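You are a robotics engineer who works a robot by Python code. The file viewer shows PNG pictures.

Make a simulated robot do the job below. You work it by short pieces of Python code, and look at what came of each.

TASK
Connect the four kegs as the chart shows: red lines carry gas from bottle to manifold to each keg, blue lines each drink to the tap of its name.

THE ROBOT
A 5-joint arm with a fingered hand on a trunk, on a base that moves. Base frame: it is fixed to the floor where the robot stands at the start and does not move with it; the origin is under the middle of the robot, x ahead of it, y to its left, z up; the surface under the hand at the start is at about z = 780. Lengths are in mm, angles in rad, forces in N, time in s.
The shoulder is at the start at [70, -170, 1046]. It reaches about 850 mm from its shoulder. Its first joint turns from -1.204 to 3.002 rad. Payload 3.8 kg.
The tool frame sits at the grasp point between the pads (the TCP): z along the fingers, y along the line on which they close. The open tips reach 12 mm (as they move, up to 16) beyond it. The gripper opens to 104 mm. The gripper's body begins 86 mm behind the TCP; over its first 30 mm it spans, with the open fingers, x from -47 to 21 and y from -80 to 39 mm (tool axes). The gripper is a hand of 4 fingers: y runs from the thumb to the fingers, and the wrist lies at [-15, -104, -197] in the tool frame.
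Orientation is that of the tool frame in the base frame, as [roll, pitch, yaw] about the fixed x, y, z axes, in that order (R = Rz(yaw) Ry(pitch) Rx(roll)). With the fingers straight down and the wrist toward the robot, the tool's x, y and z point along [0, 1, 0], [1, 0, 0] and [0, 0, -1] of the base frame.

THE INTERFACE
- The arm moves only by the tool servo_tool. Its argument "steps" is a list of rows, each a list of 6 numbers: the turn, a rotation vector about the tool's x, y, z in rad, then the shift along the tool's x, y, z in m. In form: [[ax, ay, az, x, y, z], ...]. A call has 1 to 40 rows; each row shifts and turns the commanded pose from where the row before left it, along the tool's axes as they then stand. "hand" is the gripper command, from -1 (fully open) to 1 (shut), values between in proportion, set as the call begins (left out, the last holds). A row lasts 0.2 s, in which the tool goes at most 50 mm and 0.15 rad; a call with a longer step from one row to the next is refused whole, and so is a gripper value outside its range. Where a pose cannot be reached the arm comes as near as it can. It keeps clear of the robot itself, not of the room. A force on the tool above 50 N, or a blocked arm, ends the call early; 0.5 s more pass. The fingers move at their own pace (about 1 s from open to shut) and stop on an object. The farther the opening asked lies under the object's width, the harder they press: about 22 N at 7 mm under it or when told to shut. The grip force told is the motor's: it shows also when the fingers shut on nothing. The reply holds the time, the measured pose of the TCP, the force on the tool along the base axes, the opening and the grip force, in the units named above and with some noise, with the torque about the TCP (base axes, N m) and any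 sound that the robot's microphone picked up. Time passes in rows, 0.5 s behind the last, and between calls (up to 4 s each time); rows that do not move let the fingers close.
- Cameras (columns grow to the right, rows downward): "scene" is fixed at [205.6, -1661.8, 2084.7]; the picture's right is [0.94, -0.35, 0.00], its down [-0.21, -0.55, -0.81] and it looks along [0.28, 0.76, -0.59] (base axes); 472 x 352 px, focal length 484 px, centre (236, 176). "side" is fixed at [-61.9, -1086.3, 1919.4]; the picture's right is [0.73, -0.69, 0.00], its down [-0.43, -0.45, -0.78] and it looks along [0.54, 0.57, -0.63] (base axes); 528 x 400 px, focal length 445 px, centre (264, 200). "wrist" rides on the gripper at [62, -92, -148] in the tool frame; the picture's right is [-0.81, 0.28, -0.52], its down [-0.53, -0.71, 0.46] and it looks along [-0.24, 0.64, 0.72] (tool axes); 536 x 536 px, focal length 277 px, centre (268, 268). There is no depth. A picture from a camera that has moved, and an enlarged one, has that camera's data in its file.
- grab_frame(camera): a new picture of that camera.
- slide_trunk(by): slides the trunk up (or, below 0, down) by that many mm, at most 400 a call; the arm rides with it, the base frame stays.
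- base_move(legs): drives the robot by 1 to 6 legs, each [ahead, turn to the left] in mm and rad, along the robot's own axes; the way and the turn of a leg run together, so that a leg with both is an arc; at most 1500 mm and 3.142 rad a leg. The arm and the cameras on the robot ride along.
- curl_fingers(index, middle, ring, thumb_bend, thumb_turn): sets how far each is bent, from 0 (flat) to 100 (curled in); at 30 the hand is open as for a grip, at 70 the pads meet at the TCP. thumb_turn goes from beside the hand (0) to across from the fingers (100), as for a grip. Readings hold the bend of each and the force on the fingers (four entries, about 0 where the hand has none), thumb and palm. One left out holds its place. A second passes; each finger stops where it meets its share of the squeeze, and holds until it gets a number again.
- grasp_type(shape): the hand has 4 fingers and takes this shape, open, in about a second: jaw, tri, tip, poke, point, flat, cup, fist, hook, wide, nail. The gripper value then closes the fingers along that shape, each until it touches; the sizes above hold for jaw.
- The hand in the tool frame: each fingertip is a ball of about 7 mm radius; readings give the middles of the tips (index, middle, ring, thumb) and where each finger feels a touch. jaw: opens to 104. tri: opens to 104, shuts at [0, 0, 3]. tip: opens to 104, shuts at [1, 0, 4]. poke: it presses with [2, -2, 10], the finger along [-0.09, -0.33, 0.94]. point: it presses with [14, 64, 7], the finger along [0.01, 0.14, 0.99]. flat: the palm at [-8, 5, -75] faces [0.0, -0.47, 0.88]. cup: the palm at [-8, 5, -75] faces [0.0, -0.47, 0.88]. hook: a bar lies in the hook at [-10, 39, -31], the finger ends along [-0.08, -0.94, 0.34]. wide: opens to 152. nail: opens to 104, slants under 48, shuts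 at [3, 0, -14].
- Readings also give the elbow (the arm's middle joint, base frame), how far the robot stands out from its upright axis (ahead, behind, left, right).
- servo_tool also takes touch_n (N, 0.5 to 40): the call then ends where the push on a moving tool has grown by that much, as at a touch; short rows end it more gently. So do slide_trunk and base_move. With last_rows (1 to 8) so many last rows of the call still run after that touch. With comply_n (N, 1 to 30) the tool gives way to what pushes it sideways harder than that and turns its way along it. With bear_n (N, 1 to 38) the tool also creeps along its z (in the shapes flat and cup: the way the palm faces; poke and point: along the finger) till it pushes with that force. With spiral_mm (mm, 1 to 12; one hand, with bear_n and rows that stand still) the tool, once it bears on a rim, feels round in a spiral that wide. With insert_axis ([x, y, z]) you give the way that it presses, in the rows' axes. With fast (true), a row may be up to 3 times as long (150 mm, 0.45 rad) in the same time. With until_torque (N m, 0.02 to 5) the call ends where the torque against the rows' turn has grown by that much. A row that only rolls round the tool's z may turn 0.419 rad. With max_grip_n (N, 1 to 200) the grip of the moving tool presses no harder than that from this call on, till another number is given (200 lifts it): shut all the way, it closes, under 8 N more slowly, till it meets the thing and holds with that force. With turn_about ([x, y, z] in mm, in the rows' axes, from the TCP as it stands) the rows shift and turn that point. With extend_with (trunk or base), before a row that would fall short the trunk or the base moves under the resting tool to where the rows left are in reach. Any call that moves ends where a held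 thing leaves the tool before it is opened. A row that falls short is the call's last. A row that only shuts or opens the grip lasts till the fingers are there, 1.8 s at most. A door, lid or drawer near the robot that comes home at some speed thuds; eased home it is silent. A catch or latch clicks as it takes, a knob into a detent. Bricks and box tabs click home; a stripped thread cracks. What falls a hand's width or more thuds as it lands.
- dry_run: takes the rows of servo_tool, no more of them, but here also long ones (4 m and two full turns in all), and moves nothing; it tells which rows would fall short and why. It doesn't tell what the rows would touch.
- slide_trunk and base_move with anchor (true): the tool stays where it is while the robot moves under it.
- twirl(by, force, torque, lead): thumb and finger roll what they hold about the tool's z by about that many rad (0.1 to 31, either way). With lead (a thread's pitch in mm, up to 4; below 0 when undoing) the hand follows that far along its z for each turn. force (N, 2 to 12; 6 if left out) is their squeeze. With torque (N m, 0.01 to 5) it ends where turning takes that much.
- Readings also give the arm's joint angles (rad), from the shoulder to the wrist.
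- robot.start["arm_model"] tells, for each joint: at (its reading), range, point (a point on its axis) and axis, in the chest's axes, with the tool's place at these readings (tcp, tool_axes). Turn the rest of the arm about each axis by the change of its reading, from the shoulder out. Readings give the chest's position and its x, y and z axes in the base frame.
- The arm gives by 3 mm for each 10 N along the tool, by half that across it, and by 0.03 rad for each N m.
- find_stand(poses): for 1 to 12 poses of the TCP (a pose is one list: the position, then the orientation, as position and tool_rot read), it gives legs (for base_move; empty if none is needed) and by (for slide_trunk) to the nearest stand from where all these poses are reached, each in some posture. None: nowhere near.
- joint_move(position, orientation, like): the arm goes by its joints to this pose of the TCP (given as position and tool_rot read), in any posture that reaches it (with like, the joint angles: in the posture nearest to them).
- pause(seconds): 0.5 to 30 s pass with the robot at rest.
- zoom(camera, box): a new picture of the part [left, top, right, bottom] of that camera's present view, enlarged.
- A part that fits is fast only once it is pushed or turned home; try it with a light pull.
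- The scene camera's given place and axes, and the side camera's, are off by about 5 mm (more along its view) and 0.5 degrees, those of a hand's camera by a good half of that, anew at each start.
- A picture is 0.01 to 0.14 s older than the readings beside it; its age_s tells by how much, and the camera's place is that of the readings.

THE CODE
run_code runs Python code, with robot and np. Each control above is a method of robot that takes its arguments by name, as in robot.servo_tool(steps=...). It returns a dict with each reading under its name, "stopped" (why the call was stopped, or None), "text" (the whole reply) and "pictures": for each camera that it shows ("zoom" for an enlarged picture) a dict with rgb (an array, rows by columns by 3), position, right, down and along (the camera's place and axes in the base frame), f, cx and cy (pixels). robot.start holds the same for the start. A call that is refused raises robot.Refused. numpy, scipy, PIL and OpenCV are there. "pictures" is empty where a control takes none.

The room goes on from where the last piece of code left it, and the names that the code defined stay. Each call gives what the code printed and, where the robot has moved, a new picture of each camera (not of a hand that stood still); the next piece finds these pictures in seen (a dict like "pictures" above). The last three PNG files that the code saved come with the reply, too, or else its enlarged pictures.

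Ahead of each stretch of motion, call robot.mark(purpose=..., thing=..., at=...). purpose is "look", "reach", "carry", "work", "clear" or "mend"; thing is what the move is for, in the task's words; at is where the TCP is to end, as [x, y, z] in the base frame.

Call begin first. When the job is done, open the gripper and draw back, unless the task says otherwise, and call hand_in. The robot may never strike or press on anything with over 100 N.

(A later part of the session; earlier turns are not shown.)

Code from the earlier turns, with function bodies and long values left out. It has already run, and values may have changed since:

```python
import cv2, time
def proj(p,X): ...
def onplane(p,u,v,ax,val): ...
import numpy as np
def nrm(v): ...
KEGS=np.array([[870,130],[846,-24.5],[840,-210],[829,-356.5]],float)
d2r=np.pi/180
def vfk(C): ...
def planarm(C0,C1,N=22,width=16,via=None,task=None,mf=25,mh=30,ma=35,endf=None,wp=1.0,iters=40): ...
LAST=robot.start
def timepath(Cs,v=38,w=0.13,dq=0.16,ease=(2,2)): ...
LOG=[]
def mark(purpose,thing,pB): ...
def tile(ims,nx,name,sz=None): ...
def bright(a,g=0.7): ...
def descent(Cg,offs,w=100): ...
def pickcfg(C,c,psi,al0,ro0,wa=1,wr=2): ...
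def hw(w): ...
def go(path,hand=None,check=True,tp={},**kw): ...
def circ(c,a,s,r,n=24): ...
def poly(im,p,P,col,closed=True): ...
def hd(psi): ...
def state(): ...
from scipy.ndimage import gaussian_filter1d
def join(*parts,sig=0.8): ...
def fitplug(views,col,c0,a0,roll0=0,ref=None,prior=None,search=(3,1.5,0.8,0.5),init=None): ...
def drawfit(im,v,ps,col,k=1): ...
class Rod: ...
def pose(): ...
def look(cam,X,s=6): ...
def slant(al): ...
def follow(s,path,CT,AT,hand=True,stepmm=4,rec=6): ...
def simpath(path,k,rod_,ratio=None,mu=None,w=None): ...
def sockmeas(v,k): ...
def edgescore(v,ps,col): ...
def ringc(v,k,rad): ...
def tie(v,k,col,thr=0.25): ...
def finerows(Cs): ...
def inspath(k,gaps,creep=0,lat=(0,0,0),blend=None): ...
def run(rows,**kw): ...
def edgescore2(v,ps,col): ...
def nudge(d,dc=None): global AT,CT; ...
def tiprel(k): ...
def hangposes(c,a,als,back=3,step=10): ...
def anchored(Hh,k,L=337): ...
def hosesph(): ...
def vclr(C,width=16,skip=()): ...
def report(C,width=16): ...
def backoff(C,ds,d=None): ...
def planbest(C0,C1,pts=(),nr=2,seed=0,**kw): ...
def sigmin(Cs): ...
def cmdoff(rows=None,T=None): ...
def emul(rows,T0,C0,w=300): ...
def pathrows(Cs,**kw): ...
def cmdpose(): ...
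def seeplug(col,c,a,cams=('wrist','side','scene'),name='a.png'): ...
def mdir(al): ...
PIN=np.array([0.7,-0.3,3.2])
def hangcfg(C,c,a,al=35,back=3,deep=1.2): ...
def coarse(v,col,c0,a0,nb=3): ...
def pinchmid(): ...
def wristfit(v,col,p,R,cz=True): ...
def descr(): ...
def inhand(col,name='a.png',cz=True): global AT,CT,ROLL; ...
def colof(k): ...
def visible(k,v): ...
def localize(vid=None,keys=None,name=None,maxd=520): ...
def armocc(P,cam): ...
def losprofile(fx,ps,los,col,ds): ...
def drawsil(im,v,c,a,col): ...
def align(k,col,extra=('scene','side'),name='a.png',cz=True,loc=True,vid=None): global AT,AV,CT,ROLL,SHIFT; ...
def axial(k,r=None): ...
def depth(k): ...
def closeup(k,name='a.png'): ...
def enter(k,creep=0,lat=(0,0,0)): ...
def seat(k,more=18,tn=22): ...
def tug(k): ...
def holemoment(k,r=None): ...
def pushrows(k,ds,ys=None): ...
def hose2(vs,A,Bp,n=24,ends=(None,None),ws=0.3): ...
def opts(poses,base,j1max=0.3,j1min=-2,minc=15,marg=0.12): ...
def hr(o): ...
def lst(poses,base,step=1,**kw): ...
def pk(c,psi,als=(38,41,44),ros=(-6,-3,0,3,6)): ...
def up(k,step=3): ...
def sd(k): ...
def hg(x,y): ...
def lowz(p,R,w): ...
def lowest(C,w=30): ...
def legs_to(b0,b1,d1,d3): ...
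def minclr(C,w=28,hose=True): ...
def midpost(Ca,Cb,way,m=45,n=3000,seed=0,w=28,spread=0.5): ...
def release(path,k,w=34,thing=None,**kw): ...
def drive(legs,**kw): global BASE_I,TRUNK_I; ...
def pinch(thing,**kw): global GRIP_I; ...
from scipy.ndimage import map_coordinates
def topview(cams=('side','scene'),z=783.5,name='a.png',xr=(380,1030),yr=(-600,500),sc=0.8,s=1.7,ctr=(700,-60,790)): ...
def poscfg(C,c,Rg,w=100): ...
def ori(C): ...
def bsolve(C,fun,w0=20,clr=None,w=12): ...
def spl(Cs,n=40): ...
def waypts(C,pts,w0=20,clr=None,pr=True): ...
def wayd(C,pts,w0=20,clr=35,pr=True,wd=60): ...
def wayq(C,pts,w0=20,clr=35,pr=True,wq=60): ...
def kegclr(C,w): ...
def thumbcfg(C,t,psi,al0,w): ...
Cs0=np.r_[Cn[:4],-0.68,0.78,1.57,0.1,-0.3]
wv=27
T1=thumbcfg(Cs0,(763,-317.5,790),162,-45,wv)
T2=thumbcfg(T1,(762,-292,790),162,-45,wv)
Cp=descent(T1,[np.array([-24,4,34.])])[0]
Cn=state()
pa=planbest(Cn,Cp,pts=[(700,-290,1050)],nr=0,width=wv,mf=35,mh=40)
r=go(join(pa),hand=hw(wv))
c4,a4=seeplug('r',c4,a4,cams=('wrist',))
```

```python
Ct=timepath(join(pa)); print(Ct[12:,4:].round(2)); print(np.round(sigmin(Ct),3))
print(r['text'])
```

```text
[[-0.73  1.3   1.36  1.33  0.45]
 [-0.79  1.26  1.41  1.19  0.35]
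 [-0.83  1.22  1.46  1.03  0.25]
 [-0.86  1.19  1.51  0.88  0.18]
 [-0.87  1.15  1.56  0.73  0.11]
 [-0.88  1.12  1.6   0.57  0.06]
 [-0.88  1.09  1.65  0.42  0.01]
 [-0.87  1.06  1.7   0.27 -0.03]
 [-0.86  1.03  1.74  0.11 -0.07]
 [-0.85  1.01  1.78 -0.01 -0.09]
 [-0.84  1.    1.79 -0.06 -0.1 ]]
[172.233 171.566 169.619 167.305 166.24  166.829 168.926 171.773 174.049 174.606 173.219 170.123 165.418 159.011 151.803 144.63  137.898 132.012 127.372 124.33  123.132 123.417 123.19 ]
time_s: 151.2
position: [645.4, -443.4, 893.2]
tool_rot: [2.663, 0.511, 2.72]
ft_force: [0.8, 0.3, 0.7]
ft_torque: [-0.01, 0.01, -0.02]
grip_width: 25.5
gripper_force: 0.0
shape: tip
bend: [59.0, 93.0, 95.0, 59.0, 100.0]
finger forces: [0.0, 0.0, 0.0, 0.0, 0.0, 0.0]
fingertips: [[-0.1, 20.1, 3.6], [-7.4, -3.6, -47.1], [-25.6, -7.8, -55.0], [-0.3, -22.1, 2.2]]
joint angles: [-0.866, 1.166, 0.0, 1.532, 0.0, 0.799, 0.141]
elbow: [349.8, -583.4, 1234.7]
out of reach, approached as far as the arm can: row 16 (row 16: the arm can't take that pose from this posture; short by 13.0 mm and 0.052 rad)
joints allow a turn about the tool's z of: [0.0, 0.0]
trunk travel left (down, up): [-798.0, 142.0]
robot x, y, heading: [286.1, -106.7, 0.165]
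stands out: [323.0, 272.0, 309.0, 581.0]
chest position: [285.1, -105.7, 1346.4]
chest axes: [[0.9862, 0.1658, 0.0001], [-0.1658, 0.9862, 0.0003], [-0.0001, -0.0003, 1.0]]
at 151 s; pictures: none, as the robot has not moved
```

```python
Cn=state(); n4=np.cross(a4,[0,0,-1.]); n4=nrm(n4*np.sign(-n4[1])); print(n4)
t1=c4+20.5*a4+16.5*n4; t1[2]=790; t2=t1+[-1,25,0]; print(t1,t2)
Cs0[:4]=Cn[:4]
T1=thumbcfg(Cs0,t1,162,-45,26); T2=thumbcfg(T1,t2,162,-45,26)
for C in (T1,T2): print(ori(C),np.round(kegclr(C,26),1))
dd=descent(T1,[np.array([-2,0,5.]),np.array([-8,1,16.]),np.array([-16,4,32.])])[::-1]
p1=planarm(Cn,dd[0],width=26,mf=25,mh=30)[0]
pa=join(p1,dd[1:],T1,sig=0.5); print(report(pa,26),np.round([kegclr(C,26) for C in pa[-12:]],1).tolist())
mark('mend','fallen red line',vfk(T2)[0][0])
r=go(pa,tp=dict(v=20,w=0.09,dq=0.1))
if r and not r['stopped'] and not any('reach' in k for k in r):
    Cn=state(); r=go(np.linspace(Cn,T2,8),tp=dict(v=7,w=0.05,ease=(1,1)),touch_n=5)
c5,a5=seeplug('r',c4+[1,8,0],hd(165*d2r),cams=('wrist','side'))
```

```text
[ 0.14042953 -0.99009068  0.        ]
[ 762.09442101 -316.74272947  790.        ] [ 761.09442101 -291.74272947  790.        ]
psi 162 al -45 ro 0 [6.4 2.1]
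psi 162 al -46 ro -0 [3.8 2.1]
fing 2@24 hand 35@24 arm 93@1 body 392@0 self 203@24 cam 90@24 hose 119@0 jlim 0.29 [[26.0, 46.2], [25.6, 43.9], [25.1, 41.9], [24.3, 40.1], [23.0, 37.6], [21.4, 34.9], [19.4, 31.7], [16.8, 27.7], [13.9, 22.6], [10.9, 16.5], [8.3, 9.6], [6.4, 2.1]]
t 153.8 stop None | p [ 764.6 -297.4  792.6] F [ 0.9  0.3 -1. ] T [-0.02, -0.01, 0.04] w 25.5 gf 0.1 | base [301.3 -30.3] 24.15 h 1345.4 q [-0.679  0.771  1.581  0.089 -0.3  ] | model err [ 0.1 -0.4 -0.3] [-0.001 -0.     0.   ]
    {"joints allow a turn about the tool's z of": [0.0, 0.0]}
   rows 12 miss [-2.2 -0.8 -0.2] [ 0.09  0.33 -0.11] dq [ 0.756 -0.004  0.001  0.001 -0.     0.007]
t 155.3 stop None | p [ 765.9 -272.1  792.5] F [-0.7 -0.2 -0.5] T [0.0, 0.0, 0.02] w 25.7 gf 0.1 | base [301.1 -30.4] 24.15 h 1345.4 q [-0.651  0.705  1.625  0.037 -0.379] | model err [ 0.3 -1.3 -1.6] [-0.002 -0.     0.   ]
    {"joints allow a turn about the tool's z of": [0.0, 0.0]}
   rows 5 miss [ 0.2 -0.6 -0.2] [ 0.21  0.08 -0.16] dq [ 0.756  0.     0.001  0.002 -0.     0.008]
plug at [ 782.9 -285.8  790.9] axis [-0.977  0.179 -0.113] heading 169.6 dip 6.5 mask fit [ 782.7 -285.8  790.8]
at 155 s; pictures: scene, wrist, side, a.png
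```

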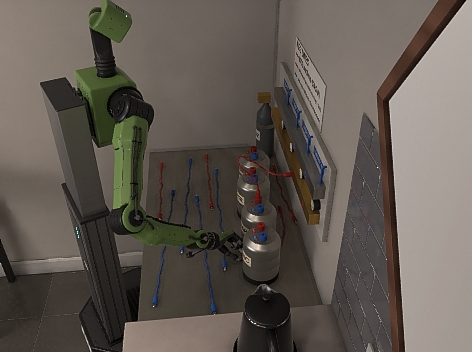

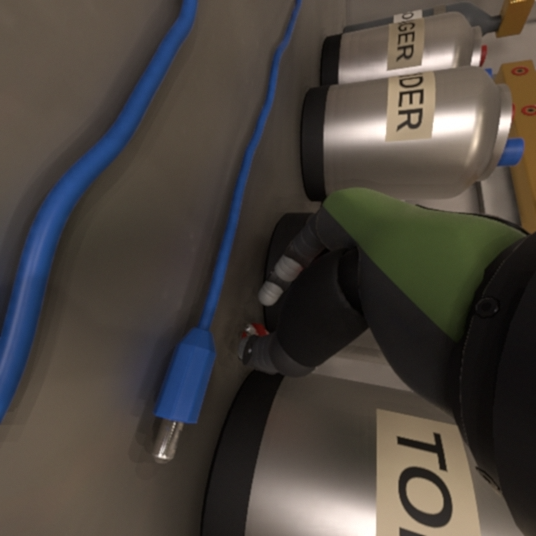

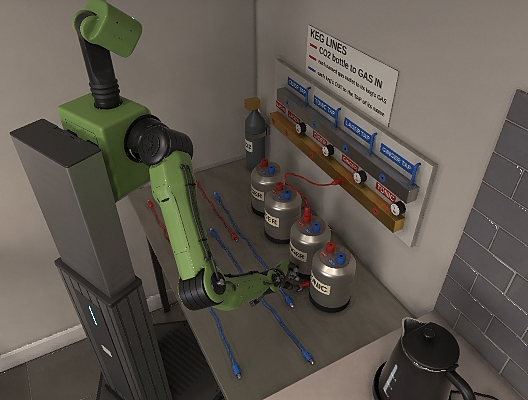

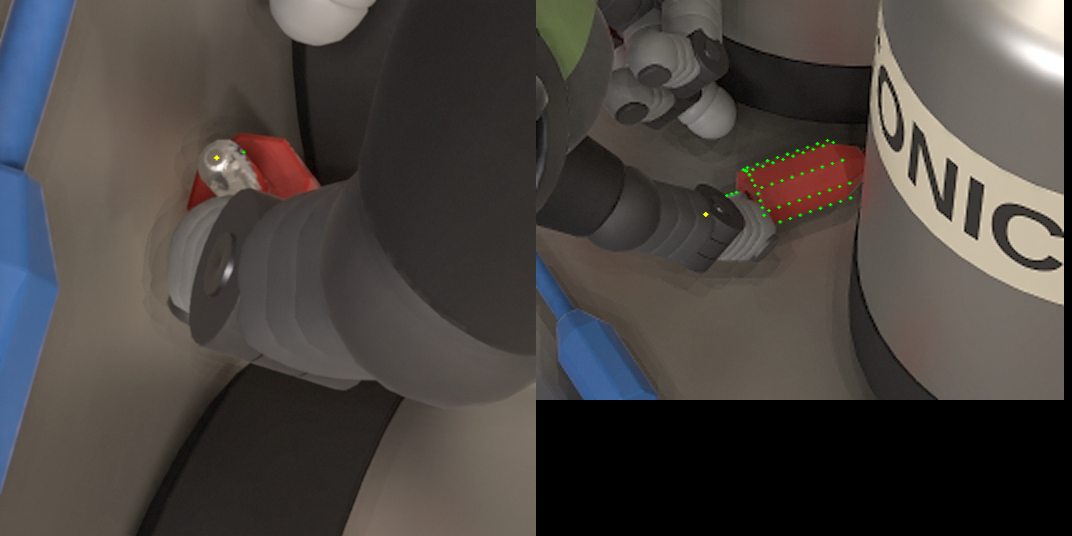

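```python
a5=hd(169*d2r); c5=np.array([783.3,-285.3,789.]); Cn=state()
cg=c5+4.5*a5; cg[2]=789.0
Cg,al_,ro_,e_,y_=pickcfg(Cn,cg,166*d2r,-48,0); Cm_=pickcfg(Cn,cg+13*a5+[0,0,1],164*d2r,-47,0)[0]
print(al_,ro_,kegclr(Cg,26),report(Cg,26))
pa=join(Cn,Cm_,Cg,sig=0.15); mark('mend','fallen red line',vfk(Cg)[0][0])
r=go(pa,tp=dict(v=6,w=0.05,ease=(1,2)),touch_n=5)
if not r['stopped']: r=pinch('')
p,R=pose(); print((p+R@PIN).round(1))
tile([bright(look('wrist',cg,5)['rgb']),bright(look('side',cg,10)['rgb'])],2,'a.png')
```

```text
-51.45076561535441 -0.1133048623951187 (np.float64(1.6473089514659023), np.float64(1.1253171106754962)) fing 1@0 hand 31@0 arm 96@0 body 392@0 self 195@0 cam 90@0 hose 156@0 jlim 0.53
t 156.9 stop None | p [ 777.6 -283.9  791.1] F [-1.1  0.   1.1] T [-0.03, 0.04, 0.0] w 25.7 gf 0.0 | base [301.2 -30.4] 24.15 h 1345.4 q [-0.625  0.709  1.517  0.19  -0.469] | model err [ 0.4  0.6 -1.4] [-0.002 -0.001 -0.   ]
    {"joints allow a turn about the tool's z of": [0.0, 0.0]}
   rows 5 miss [ 0.7 -0.2 -0.4] [-0.12 -0.09  0.01] dq [ 0.787  0.     0.003 -0.003  0.004  0.002]
t 158.0 stop None | p [ 778.2 -283.5  792.6] F [0.  4.2 0.2] T [0.07, 0.02, 0.11] w 8.3 gf 22.4 | base [301.  -30.2] 24.16 h 1345.4 q [-0.627  0.707  1.52   0.192 -0.469] | model err [ 2.2 -0.9 -0. ] [-0.002 -0.002  0.001]
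    {'mean force': [-0.37, 0.12, 0.04], 'touch': [[-3.2, 6.3, 10.4], None, None, [-1.9, -6.6, 1.6]], "joints allow a turn about the tool's z of": [0.0, 0.0]}
[ 778.8 -284.   789.5]
at 158 s; pictures: scene, wrist, side, a.png
```

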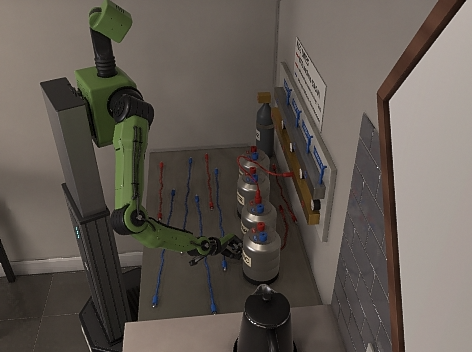

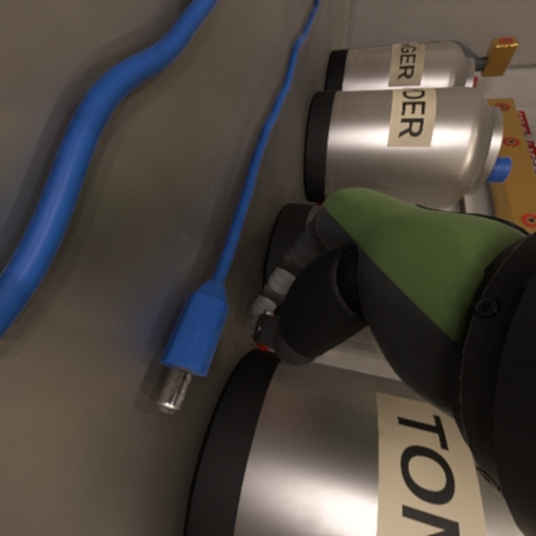

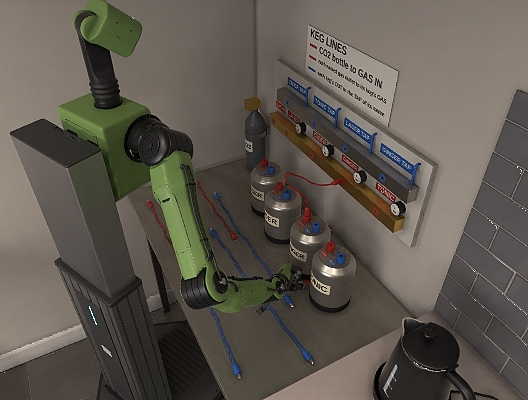

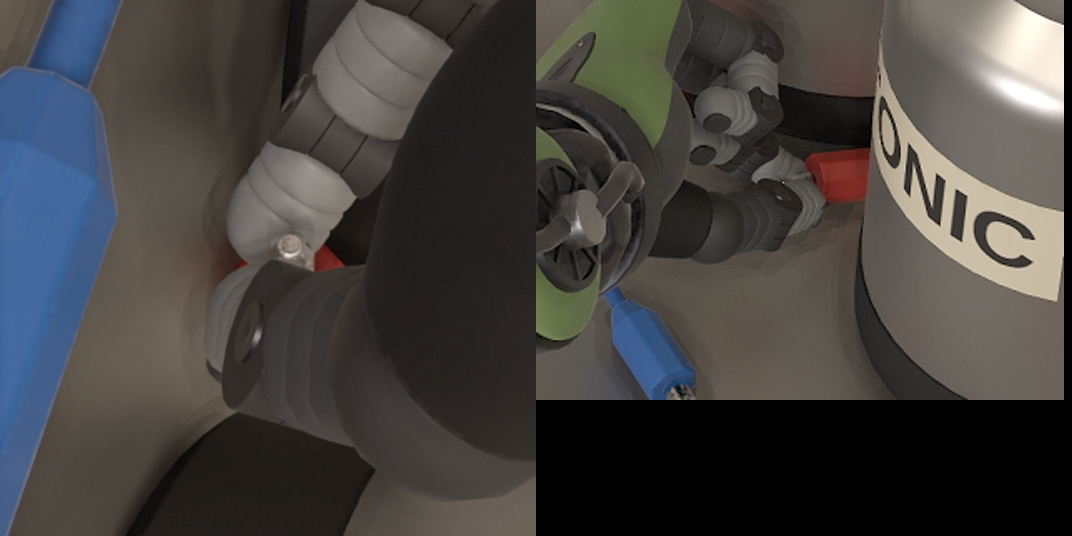

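```python
Cn=state(); AT=slant(-51); CT=PIN-20*AT
p,R=pose(); c0=p+R@CT; a0=R@AT; print(c0.round(),a0.round(2))
v=look('scene',[920,-150,800],5); print([onplane(v,u_,w_,2,z_).round() for u_,w_,z_ in ((259,75,789),(268,110,784),(275,170,784),(266,255,784))])
rd=Rod(np.array([c0-22*a0,[850,-288,784],[890,-275,784],[918,-235,784],[930,-160,784],[930,-85,786]]),337); print(rd.end(),np.linalg.norm(np.diff(rd.X,axis=0),axis=1).sum())
C=Cn; Wd=[C]
for c_,ps_,al0 in [((750,-279,793),166,-48),((720,-268,806),158,-40),((690,-248,810),145,-30),((668,-215,804),130,-20),((655,-175,789.5),118,-10)]:
    C,al_,ro_,e_,y_=pickcfg(C,np.array(c_,float),ps_*d2r,al0,0); Wd.append(C); print(c_,ori(C),C[4:].round(2),report(C,8))
```

```text
[ 798. -289.  790.] [-0.97  0.24 -0.01]
[array([964., -16., 789.]), array([964., -55., 784.]), array([ 956., -129.,  784.]), array([ 931., -225.,  784.])]
(array([930., -64., 787.]), array([0.  , 1.  , 0.03])) 339.5506818777333
(750, -279, 793) psi 166 al -46 ro 0 [-0.71  0.75  1.63  0.11 -0.39] fing 5@0 hand 51@0 arm 113@0 body 392@0 self 200@0 cam 90@0 hose 163@0 jlim 0.44
(720, -268, 806) psi 158 al -35 ro 1 [-0.8   0.82  1.83 -0.15 -0.12] fing 17@0 hand 57@0 arm 129@0 body 392@0 self 211@0 cam 90@0 hose 155@0 jlim 0.35
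(690, -248, 810) psi 145 al -26 ro 1 [-0.82  0.77  1.98 -0.4   0.08] fing 21@0 hand 65@0 arm 154@0 body 392@0 self 205@0 cam 90@0 hose 156@0 jlim 0.33
(668, -215, 804) psi 130 al -18 ro 0 [-0.77  0.6   2.05 -0.61  0.19] fing 16@0 hand 73@0 arm 173@0 body 392@0 self 181@0 cam 90@0 hose 162@0 jlim 0.38
(655, -175, 789.5) psi 118 al -10 ro 0 [-0.7   0.42  2.05 -0.71  0.25] fing 1@0 hand 81@0 arm 165@0 body 392@0 self 145@0 cam 90@0 hose 174@0 jlim 0.46
at 159 s; pictures: 579_zoom.png
```

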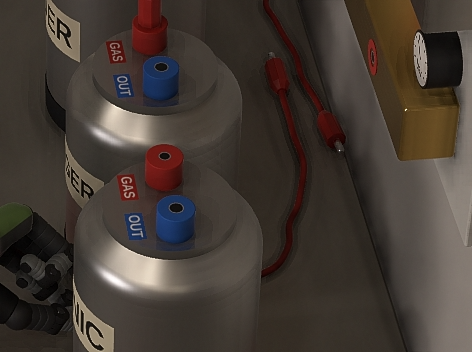

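```python
pa=spl(Wd,40); print(report(pa,8))
mark('mend','fallen red line',vfk(pa[-1])[0][0])
r=go(pa,tp=dict(v=16,w=0.08,dq=0.1))
p,R=pose()
tile([bright(look('wrist',p,3)['rgb']),bright(look('side',[720,-240,790],5)['rgb']),bright(look('scene',[800,-200,790],3)['rgb'])],3,'a.png')
```

```text
fing 1@0 hand 32@0 arm 96@0 body 392@0 self 145@39 cam 90@0 hose 153@15 jlim 0.33
t 159.4 stop stopped in row 1: the held thing left the tool; the commanded pose is now the measured one | p [ 777.7 -284.5  790.3] F [ 0.3 -0.5 -0.5] T [-0.01, 0.02, -0.02] w 0.0 gf 21.6 | base [301.  -30.4] 24.14 h 1345.4 q [-0.625  0.709  1.517  0.192 -0.469] | model err [ 0.7 -0.3 -2.4] [-0.001  0.    -0.002]
    {"joints allow a turn about the tool's z of": [0.0, 0.0], 'stopped in row 1': 'the held thing left the tool; the commanded pose is now the measured one'}
   rows 18 miss [ 122.3 -109.5   -2.5] [-26.32 -33.94  45.75] dq [ 0.865  0.07   0.292 -0.53   0.904 -0.719]
at 160 s; pictures: scene, wrist, side, a.png
```

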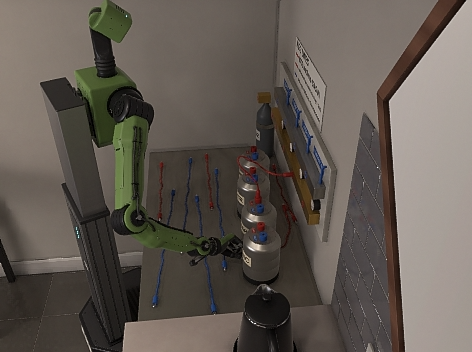

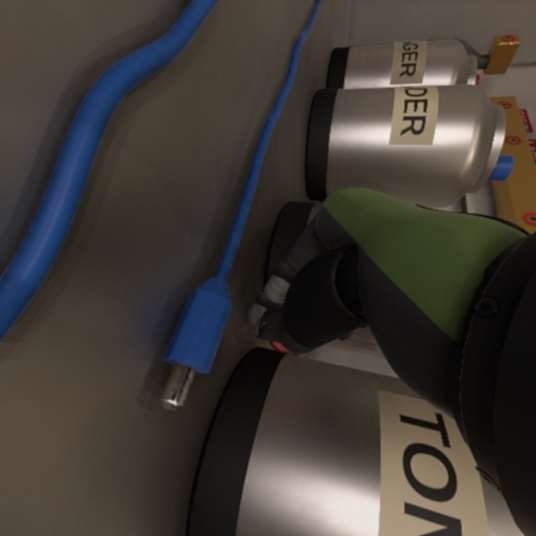

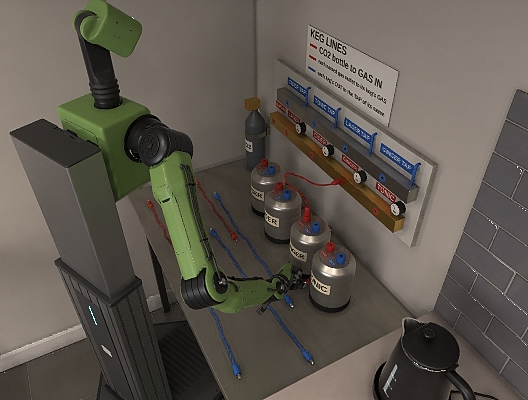

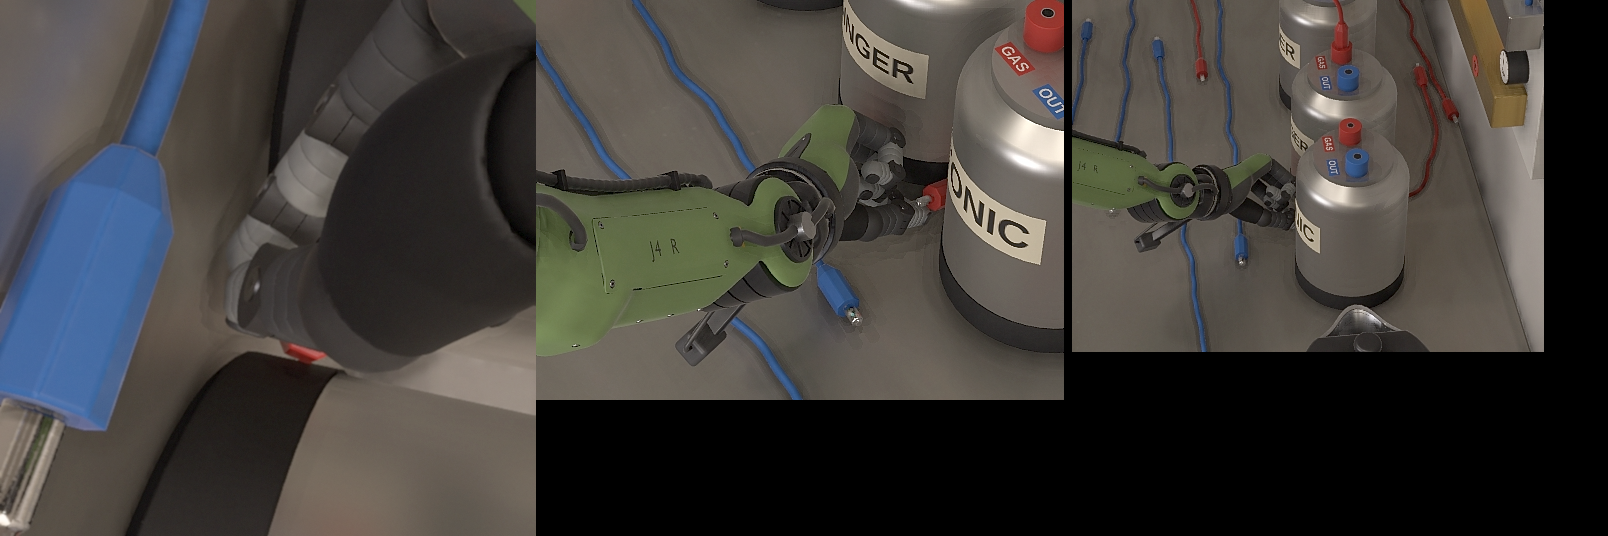

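```python
im0=bright(look('side',[790,-287,795],14)['rgb'])
mark('mend','fallen red line',pose()[0])
r=run([[0.]*6,[0.]*6],hand=hw(21))
p,R=pose(); print((p+R@PIN).round(1),[(p+R@np.array(t)).round(1) for t in LAST['fingertips'][::3]])
tile([im0,bright(look('side',[790,-287,795],14)['rgb']),bright(look('wrist',[780,-285,790],7)['rgb'])],3,'b.png')
```

```text
t 163.3 stop None | p [ 775.9 -279.4  791.9] F [-4.   7.5  2.1] T [-0.01, 0.01, -0.02] w 23.1 gf 0.0 | base [301.  -29.9] 24.16 h 1345.6 q [-0.625  0.705  1.524  0.19  -0.471] | model err [-0.8  0.8 -1.9] [-0.001  0.    -0.002]
    {'mean force': [-0.68, 3.35, 1.03], 'touch': [None, None, None, [-2.6, -16.2, 10.5]], "joints allow a turn about the tool's z of": [0.0, 0.0]}
[ 778.8 -281.3  789.7] [array([ 783.9, -264. ,  789.2]), array([ 773.8, -295.3,  789.4])]
at 163 s; pictures: scene, wrist, side, b.png
```

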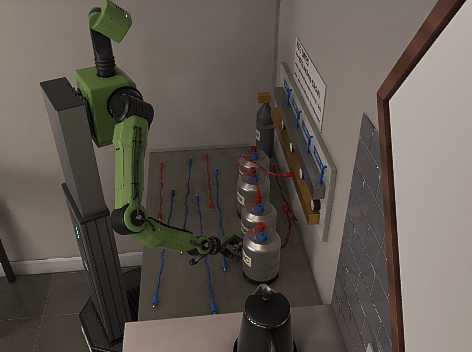

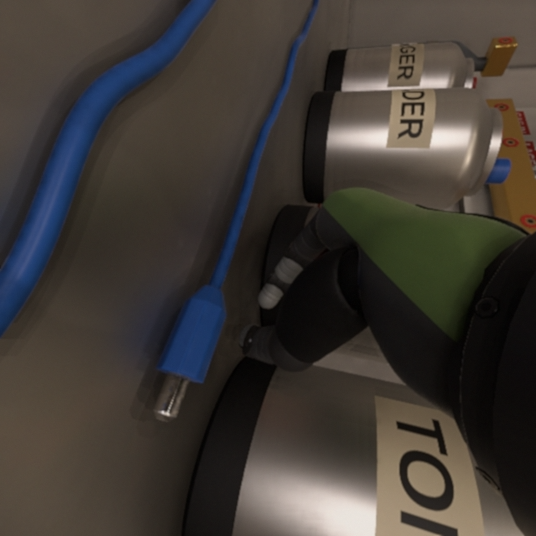

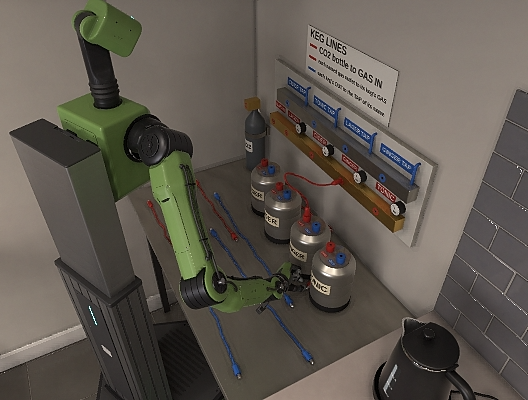

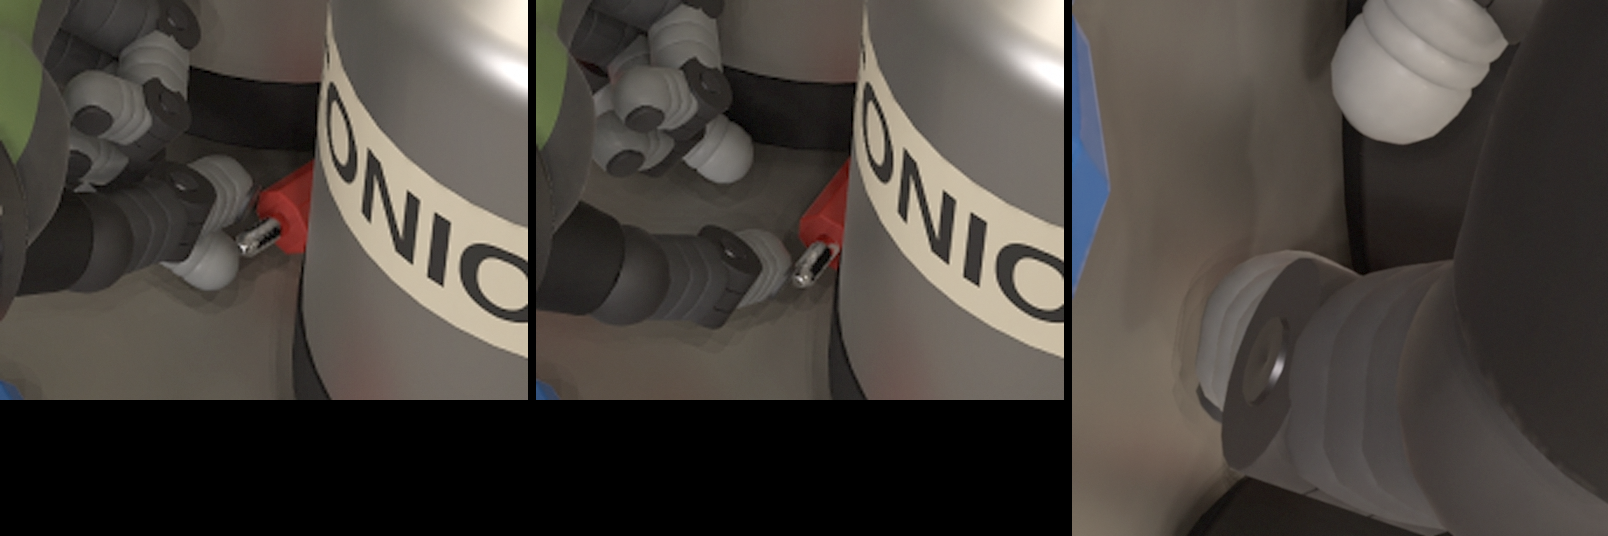

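```python
Cn=state(); pa=np.vstack([Cn,descent(Cn,[np.array([-6,1,2.]),np.array([-16,2,8.]),np.array([-26,2,16.])])])
mark('mend','fallen red line',vfk(pa[-1])[0][0])
r=go(join(pa,sig=0.2),tp=dict(v=10,w=0.06,ease=(1,1)))
c5,a5=seeplug('r',[800,-293,789],hd(200*d2r),cams=('wrist','side'))
tile([bright(look('side',[790,-292,795],14)['rgb']),bright(look('wrist',[790,-295,790],7)['rgb'])],2,'b.png')
```

```text
t 164.5 stop None | p [ 750.9 -279.8  808.1] F [-0.4 -0.2 -0.7] T [0.01, -0.02, -0.05] w 23.6 gf 0.0 | base [302.1 -30.2] 24.14 h 1344.1 q [-0.74   0.798  1.635  0.166 -0.393] | model err [-0.1 -0.5  1. ] [ 0.001 -0.001 -0.001]
    {"joints allow a turn about the tool's z of": [0.0, 0.0]}
   rows 4 miss [-0.5 -0.7 -0.4] [ 0.19  0.01 -0.29] dq [-0.045  0.001 -0.004 -0.004  0.002  0.   ]
plug at [ 794.8 -292.9  791.2] axis [-0.947 -0.304  0.106] heading -162.2 dip -6.1 mask fit [ 794.9 -292.5  791.4]
at 164 s; pictures: scene, wrist, side, a.png, b.png
```

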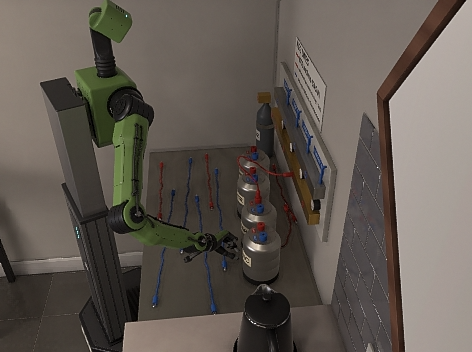

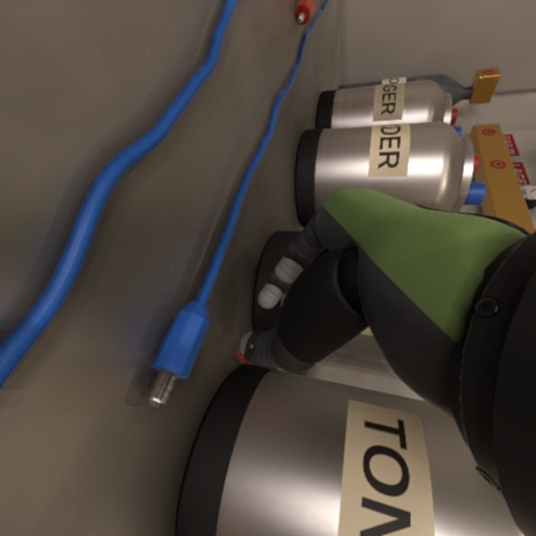

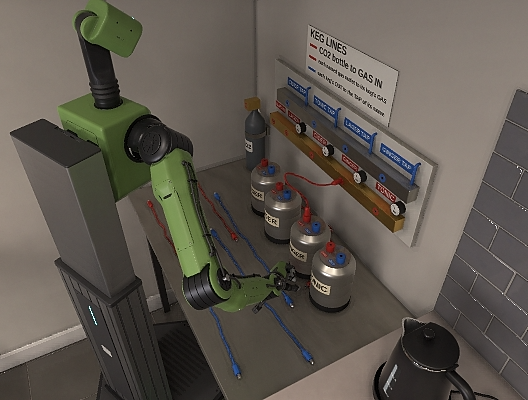

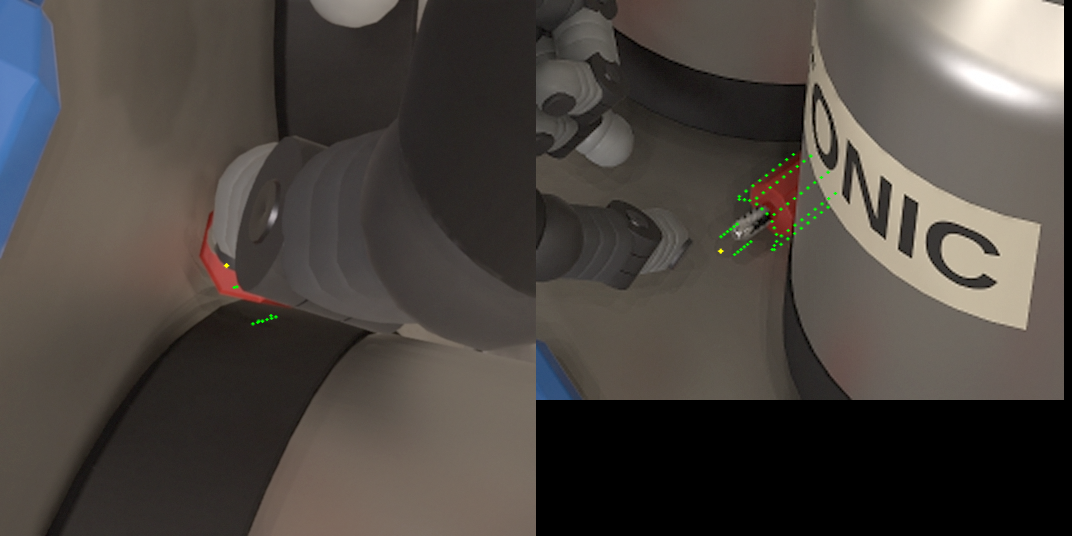

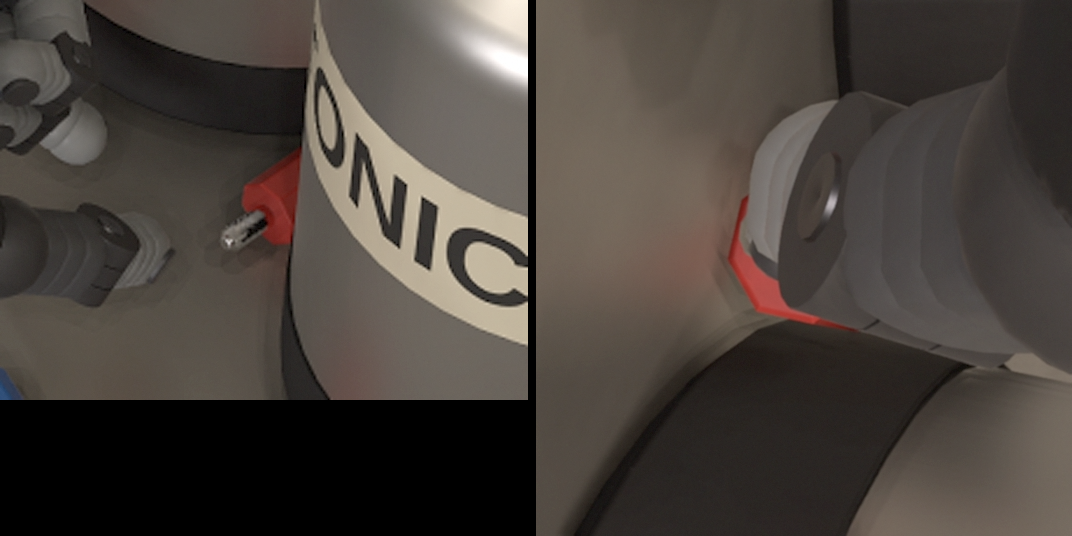

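```python
v=look('side',[790,-292,795],14)
tp=onplane(v,227,242,2,788.7); fc=onplane(v,270,213,2,788.7); a5=nrm(tp-fc); print(tp.round(1),fc.round(1),np.linalg.norm(tp-fc),np.degrees(np.arctan2(a5[1],a5[0])))
ps=fitplug([v],'r',fc-13.3*a5,a5,0,search=(2,1,0.6),prior=[2,2,0.3,0.1,0.1,0.2])[0]; print(ps[0].round(1),ps[1].round(2))
im=bright(v['rgb']); drawfit(im,v,ps,'r')
for kk in (2,3):
    for rad,z_,col in((66,781,(255,255,0)),(66,800,(0,255,255))): poly(im,v,circ(np.r_[KEGS[kk],z_],np.array([0,0,1.]),0,rad,90),col)
w_=look('wrist',[790,-295,790],2.5); im2=bright(w_['rgb'])
for kk in (2,3): poly(im2,w_,circ(np.r_[KEGS[kk],781],np.array([0,0,1.]),0,66,90),(255,255,0))
tile([im,im2],2,'a.png')
for s_ in (13,16,20,24,27):
    P=fc+(s_-13.3)*a5; print(s_,P.round(1),(np.linalg.norm(P[:2]-KEGS[2:],axis=1)-66).round(1))
```

```text
[ 778.7 -294.3  788.7] [ 792.3 -291.8  788.7] 13.796802922622925 -169.36274472856434
[ 805.4 -289.   788.7] [-0.98 -0.2  -0.01]
13 [ 792.6 -291.7  788.7] [26.8 11.6]
16 [ 789.6 -292.3  788.7] [28.9 12.6]
20 [ 785.7 -293.   788.7] [31.7 14.1]
24 [ 781.8 -293.7  788.7] [34.6 15.7]
27 [ 778.8 -294.3  788.7] [36.8 17. ]
at 164 s; pictures: a.png
```

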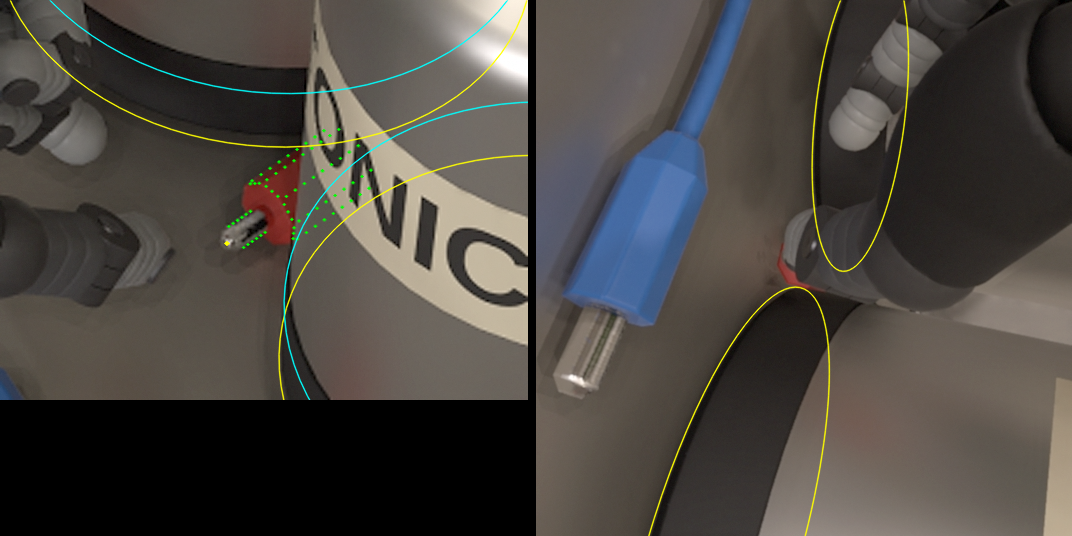

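```python
def foot(v,kk,angs,z=780.5):
    g=cv2.GaussianBlur(v['rgb'].astype(np.float32).mean(2),(0,0),1.0); rs=np.arange(54,75,0.1); out=[]
    for an in angs:
        P=np.c_[KEGS[kk]+rs[:,None]*hd(an*d2r)[:2],np.full(len(rs),z)]; uv=proj(v,P)-0.5
        if uv.min()<2 or uv[:,0].max()>g.shape[1]-3 or uv[:,1].max()>g.shape[0]-3: continue
        pr=np.log(map_coordinates(g,[uv[:,1],uv[:,0]],order=1)+2); d=gaussian_filter1d(pr,3,order=1); i=d[10:-10].argmax()+10; out.append((an,rs[i].round(1),(d[i]*100).round(1)))
    return out
vG=look('side',[800,-250,790],9); vT=look('side',[800,-390,790],9)
print('G',[(a,float(b),float(c)) for a,b,c in foot(vG,2,range(150,261,10))]); print('T',[(a,float(b),float(c)) for a,b,c in foot(vT,3,range(140,311,10))])
vT2=look('scene',[830,-400,790],9); print('T2',[(a,float(b),float(c)) for a,b,c in foot(vT2,3,range(180,341,10))])
w2=look('wrist',[775,-320,785],3); print('Tw',[(a,float(b),float(c)) for a,b,c in foot(w2,3,range(120,201,10))])
tile([bright(vG['rgb']),bright(vT['rgb']),bright(vT2['rgb'])],3,'a.png')
```

```text
G [(150, 71.4, 2.799999952316284), (160, 73.9, 2.5999999046325684), (170, 70.4, 3.0999999046325684), (180, 67.0, 1.399999976158142), (190, 64.7, 6.800000190734863), (200, 69.1, 4.400000095367432), (210, 62.4, 2.0999999046325684), (220, 62.0, 2.0), (230, 61.9, 4.5), (240, 61.9, 3.799999952316284), (250, 69.7, 3.5999999046325684), (260, 61.0, 0.10000000149011612)]
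T [(140, 65.8, 7.400000095367432), (150, 65.3, 7.300000190734863), (160, 64.7, 5.099999904632568), (170, 64.1, 4.300000190734863), (180, 63.6, 4.0), (190, 63.3, 3.5999999046325684), (200, 63.0, 3.0999999046325684), (210, 62.8, 2.799999952316284), (220, 62.6, 3.0), (230, 62.6, 3.5999999046325684), (240, 62.6, 4.699999809265137), (250, 62.7, 4.199999809265137), (260, 62.9, 4.599999904632568), (270, 63.3, 5.199999809265137), (280, 63.7, 9.100000381469727), (290, 64.2, 12.399999618530273), (300, 64.8, 12.600000381469727), (310, 65.3, 8.800000190734863)]
T2 [(180, 65.1, 5.699999809265137), (190, 64.5, 4.800000190734863), (200, 64.0, 3.700000047683716), (210, 63.4, 4.099999904632568), (220, 63.1, 3.4000000953674316), (230, 62.8, 3.0), (240, 62.5, 4.699999809265137), (250, 62.3, 6.0), (260, 56.2, 9.699999809265137), (270, 60.7, 6.900000095367432), (280, 57.9, 11.199999809265137), (290, 63.0, 5.800000190734863), (300, 63.1, 7.800000190734863), (310, 63.5, 8.199999809265137), (320, 63.9, 8.399999618530273), (330, 64.5, 7.699999809265137), (340, 65.1, 7.0)]
Tw [(120, 63.9, 9.800000190734863), (130, 63.8, 7.699999809265137), (140, 63.9, 6.0), (150, 64.2, 5.099999904632568), (160, 64.0, 5.199999809265137), (170, 64.0, 6.099999904632568), (180, 63.9, 5.800000190734863)]
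at 164 s; pictures: a.png
```

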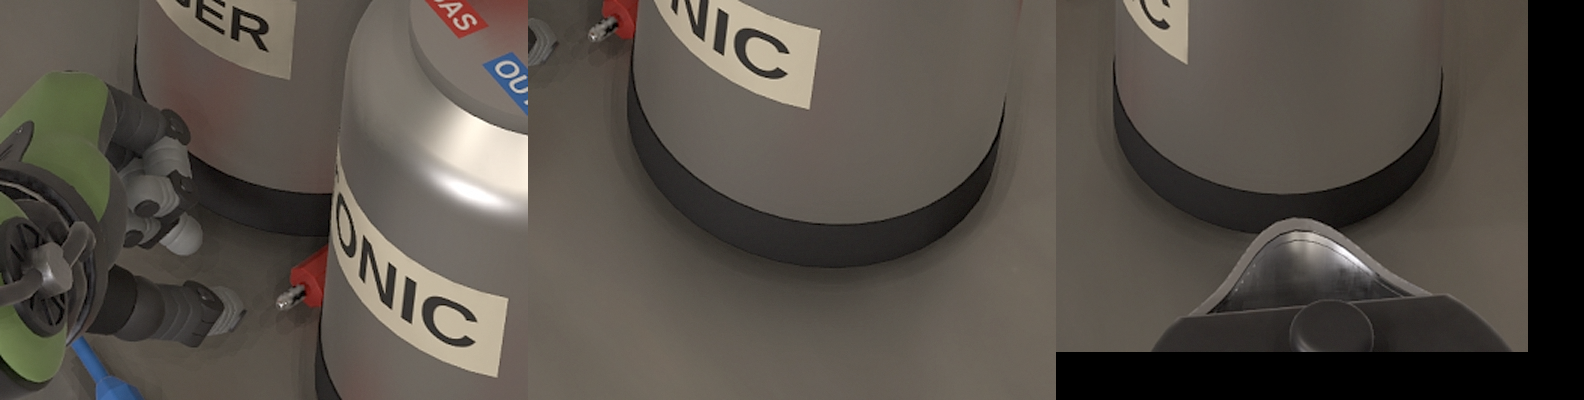

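```python
for r_ in LOG:
    if r_.get('shape')=='tip' and r_['time_s']>120: print(r_['time_s'],r_['grip_width'],r_['gripper_force'],r_['fingertips'][0],r_['fingertips'][3],r_['bend'])
ft=np.array([r_['fingertips'][0]+r_['fingertips'][3]+[r_['grip_width']] for r_ in LOG if r_.get('shape')=='tip' and r_['gripper_force']<1])
for lo,hi in((20,24),(24,28),(28,32),(32,40)):
    m=(ft[:,6]>=lo)&(ft[:,6]<hi); print(lo,hi,m.sum(),ft[m].mean(0).round(1))
ft=np.array([r_['fingertips'][0]+r_['fingertips'][3]+[r_['grip_width']] for r_ in LOG if r_.get('shape')=='tip' and 5<r_['gripper_force']<12 and r_['grip_width']>9]); print(len(ft),ft.mean(0).round(1))
```

```text
123.2 33.9 0.1 [0.1, 24.2, 4.1] [-0.5, -25.2, 2.7] [56.0, 93.0, 95.0, 58.0, 100.0]
126.8 33.9 0.0 [0.1, 24.2, 4.1] [-0.5, -25.2, 2.7] [56.0, 93.0, 95.0, 58.0, 100.0]
131.1 30.6 0.1 [0.3, 21.8, 3.9] [0.4, -22.1, 3.3] [59.0, 93.0, 95.0, 58.0, 100.0]
133.5 29.0 0.0 [1.0, 20.9, 4.1] [0.4, -22.1, 3.3] [59.0, 93.0, 95.0, 58.0, 100.0]
135.0 11.7 14.6 [1.2, 9.9, 3.9] [-1.7, -14.6, 1.9] [67.0, 96.0, 98.0, 63.0, 100.0]
139.3 11.7 9.7 [1.2, 9.9, 3.9] [0.7, -15.4, 3.1] [67.0, 100.0, 100.0, 64.0, 100.0]
143.7 11.7 9.9 [1.2, 9.9, 3.9] [-0.4, -14.5, 1.9] [67.0, 100.0, 100.0, 64.0, 100.0]
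147.2 0.2 4.3 [1.4, 5.9, 4.3] [-0.3, -9.3, 2.7] [68.0, 93.0, 95.0, 70.0, 100.0]
151.2 25.5 0.0 [-0.1, 20.1, 3.6] [-0.3, -22.1, 2.2] [59.0, 93.0, 95.0, 59.0, 100.0]
153.8 25.5 0.1 [-0.1, 20.1, 3.6] [-0.3, -22.1, 2.2] [59.0, 93.0, 95.0, 59.0, 100.0]
155.3 25.7 0.1 [-0.1, 20.1, 3.6] [-0.3, -22.1, 2.2] [59.0, 93.0, 95.0, 59.0, 100.0]
156.9 25.7 0.0 [-0.1, 20.1, 3.6] [-0.3, -22.1, 2.2] [59.0, 93.0, 95.0, 59.0, 100.0]
158.0 8.3 22.4 [1.4, 5.1, 2.7] [-0.8, -10.3, 2.1] [71.0, 94.0, 96.0, 65.0, 100.0]
159.4 0.0 21.6 [3.0, 3.6, 4.3] [-0.1, -6.2, 2.1] [70.0, 93.0, 96.0, 70.0, 100.0]
163.3 23.1 0.0 [0.7, 17.7, 4.3] [1.8, -15.1, 2.1] [62.0, 93.0, 95.0, 62.0, 100.0]
164.5 23.6 0.0 [0.7, 17.7, 4.3] [0.4, -19.0, 3.7] [62.0, 93.0, 95.0, 62.0, 100.0]
20 24 2 [  0.7  17.7   4.3   1.1 -17.    2.9  23.4]
24 28 8 [  0.   19.5   3.7  -0.2 -21.3   2.4  25.5]
28 32 5 [  0.1  22.1   4.2  -0.1 -22.2   3.1  29.1]
32 40 6 [  0.   24.5   4.1  -0.4 -25.2   2.7  34.8]
9 [  1.1  11.5   3.9   0.4 -13.1   2.3  11.5]
at 164 s; pictures: none, as the robot has not moved
```

```python
Cn=state(); cg=np.array([782.7,-283.3,790.0])
Cg,al_,ro_,e_,y_=pickcfg(Cn,cg,171*d2r,-54,0); print(al_,ro_,kegclr(Cg,26),report(Cg,26))
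C1=pickcfg(Cn,cg+[-16,-5,5],169*d2r,-50,0)[0]; C2=pickcfg(Cn,cg+[-6,-3,0.5],170.5*d2r,-53,0)[0]
pa=spl([Cn,C1,C2,Cg],20); print(np.round([kegclr(C,26) for C in pa[::3]],1).tolist())
mark('mend','fallen red line',vfk(Cg)[0][0])
r=go(pa,hand=hw(27),tp=dict(v=7,w=0.05,ease=(1,2)),touch_n=4)
def tipsview(cams,X,name='a.png',s=14):
    p,R=pose(); ims=[]
    for cm in cams:
        v=look(cm,X,s if cm!='wrist' else 6); im=bright(v['rgb'])
        for t in LAST['fingertips'][::3]:
            P=p+R@np.array(t); u,w=proj(v,P); cv2.circle(im,(int(u),int(w)),int(7*v['f']/np.linalg.norm(P-v['position'])),(0,255,0),1)
        ims.append(im)
    tile(ims,len(ims),name); print([(p+R@np.array(t)).round(1) for t in LAST['fingertips'][::3]])
tipsview(('side','wrist'),cg)
```

```text
-58.53823616841408 0.013027412225646315 (np.float64(1.3010154071412217), np.float64(2.0955957307105564)) fing 1@0 hand 19@0 arm 79@0 body 392@0 self 191@0 cam 90@0 hose 166@0 jlim 0.55
[[24.2, 16.8], [18.5, 12.2], [12.1, 8.1], [8.0, 5.2], [5.7, 3.5], [4.0, 2.6], [2.3, 2.2]]
t 166.6 stop None | p [ 780.4 -283.3  792.1] F [-0.3 -0.9 -1. ] T [0.01, -0.01, 0.02] w 28.4 gf 0.0 | base [301.9 -29.9] 24.15 h 1344.1 q [-0.599  0.675  1.424  0.36  -0.614] | model err [-0.1 -1.5  0.2] [-0.001  0.001  0.002]
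    {"joints allow a turn about the tool's z of": [0.0, 0.0]}
   rows 7 miss [-0.  -0.6 -0.2] [ 0.09 -0.03  0.15] dq [-0.369  0.    -0.001 -0.002  0.004  0.   ]
[array([ 786.8, -263.4,  789.9]), array([ 780.2, -304.2,  791.2])]
at 167 s; pictures: scene, wrist, side, a.png
```

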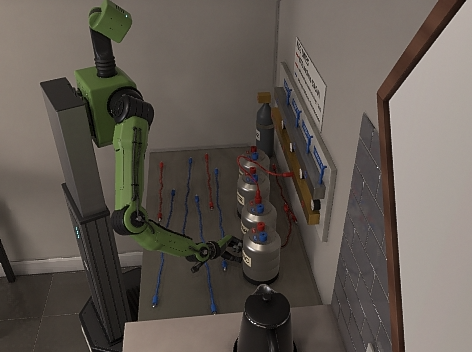

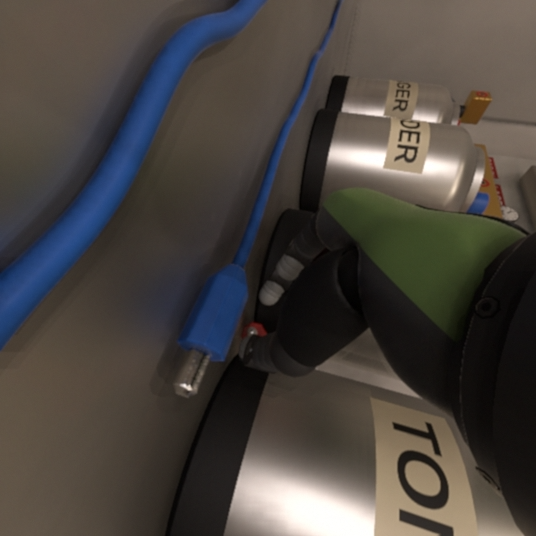

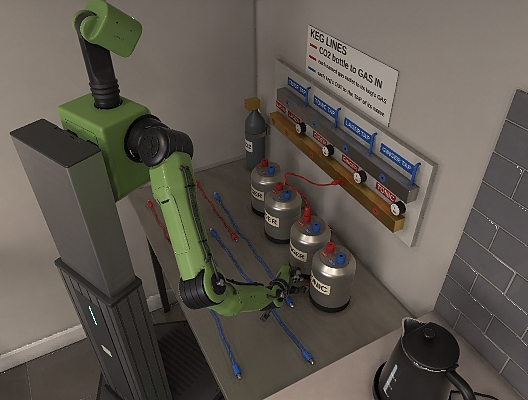

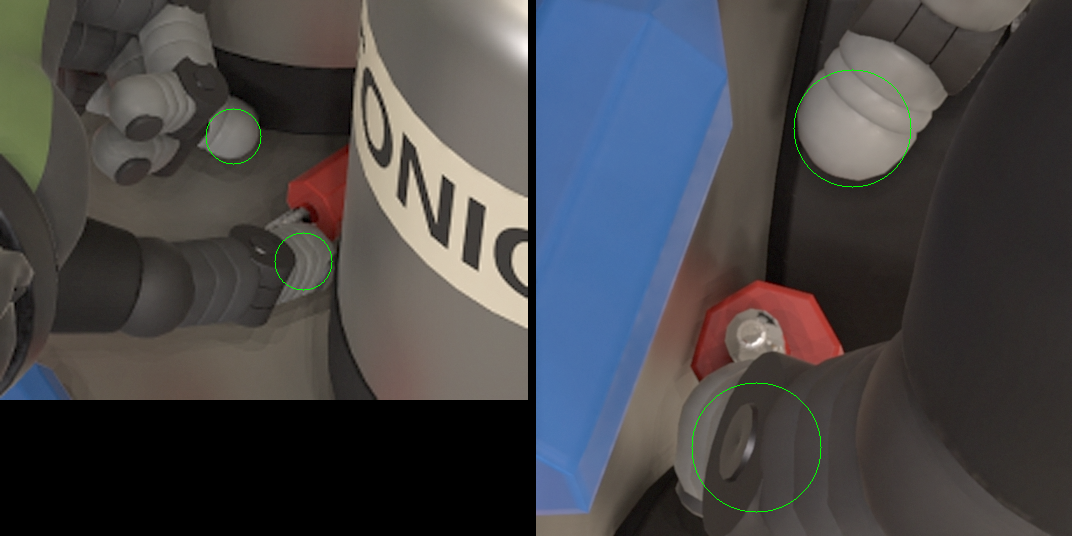

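```python
r=pinch('',max_grip_n=4)
tipsview(('side','wrist'),cg); print(LAST['finger forces'])
```

```text
t 168.3 stop None | p [ 780.4 -283.3  792.3] F [ 0.8 -0.2  0. ] T [0.01, 0.01, 0.02] w 0.0 gf 3.9 | base [302.  -29.9] 24.15 h 1344.1 q [-0.6    0.677  1.426  0.36  -0.613] | model err [-0.4 -1.6 -0.3] [-0.001  0.001  0.   ]
    {'mean force': [-0.2, 0.05, 0.41], 'touch': [[-0.4, 5.7, 7.1], None, None, [1.9, -1.8, 3.9]], "joints allow a turn about the tool's z of": [0.0, 0.0]}
[array([ 784.9, -273.8,  788.9]), array([ 781.7, -290. ,  790.9])]
[3.4, 0.0, 0.0, 0.0, 3.2, 0.0]
at 168 s; pictures: scene, wrist, side, a.png
```

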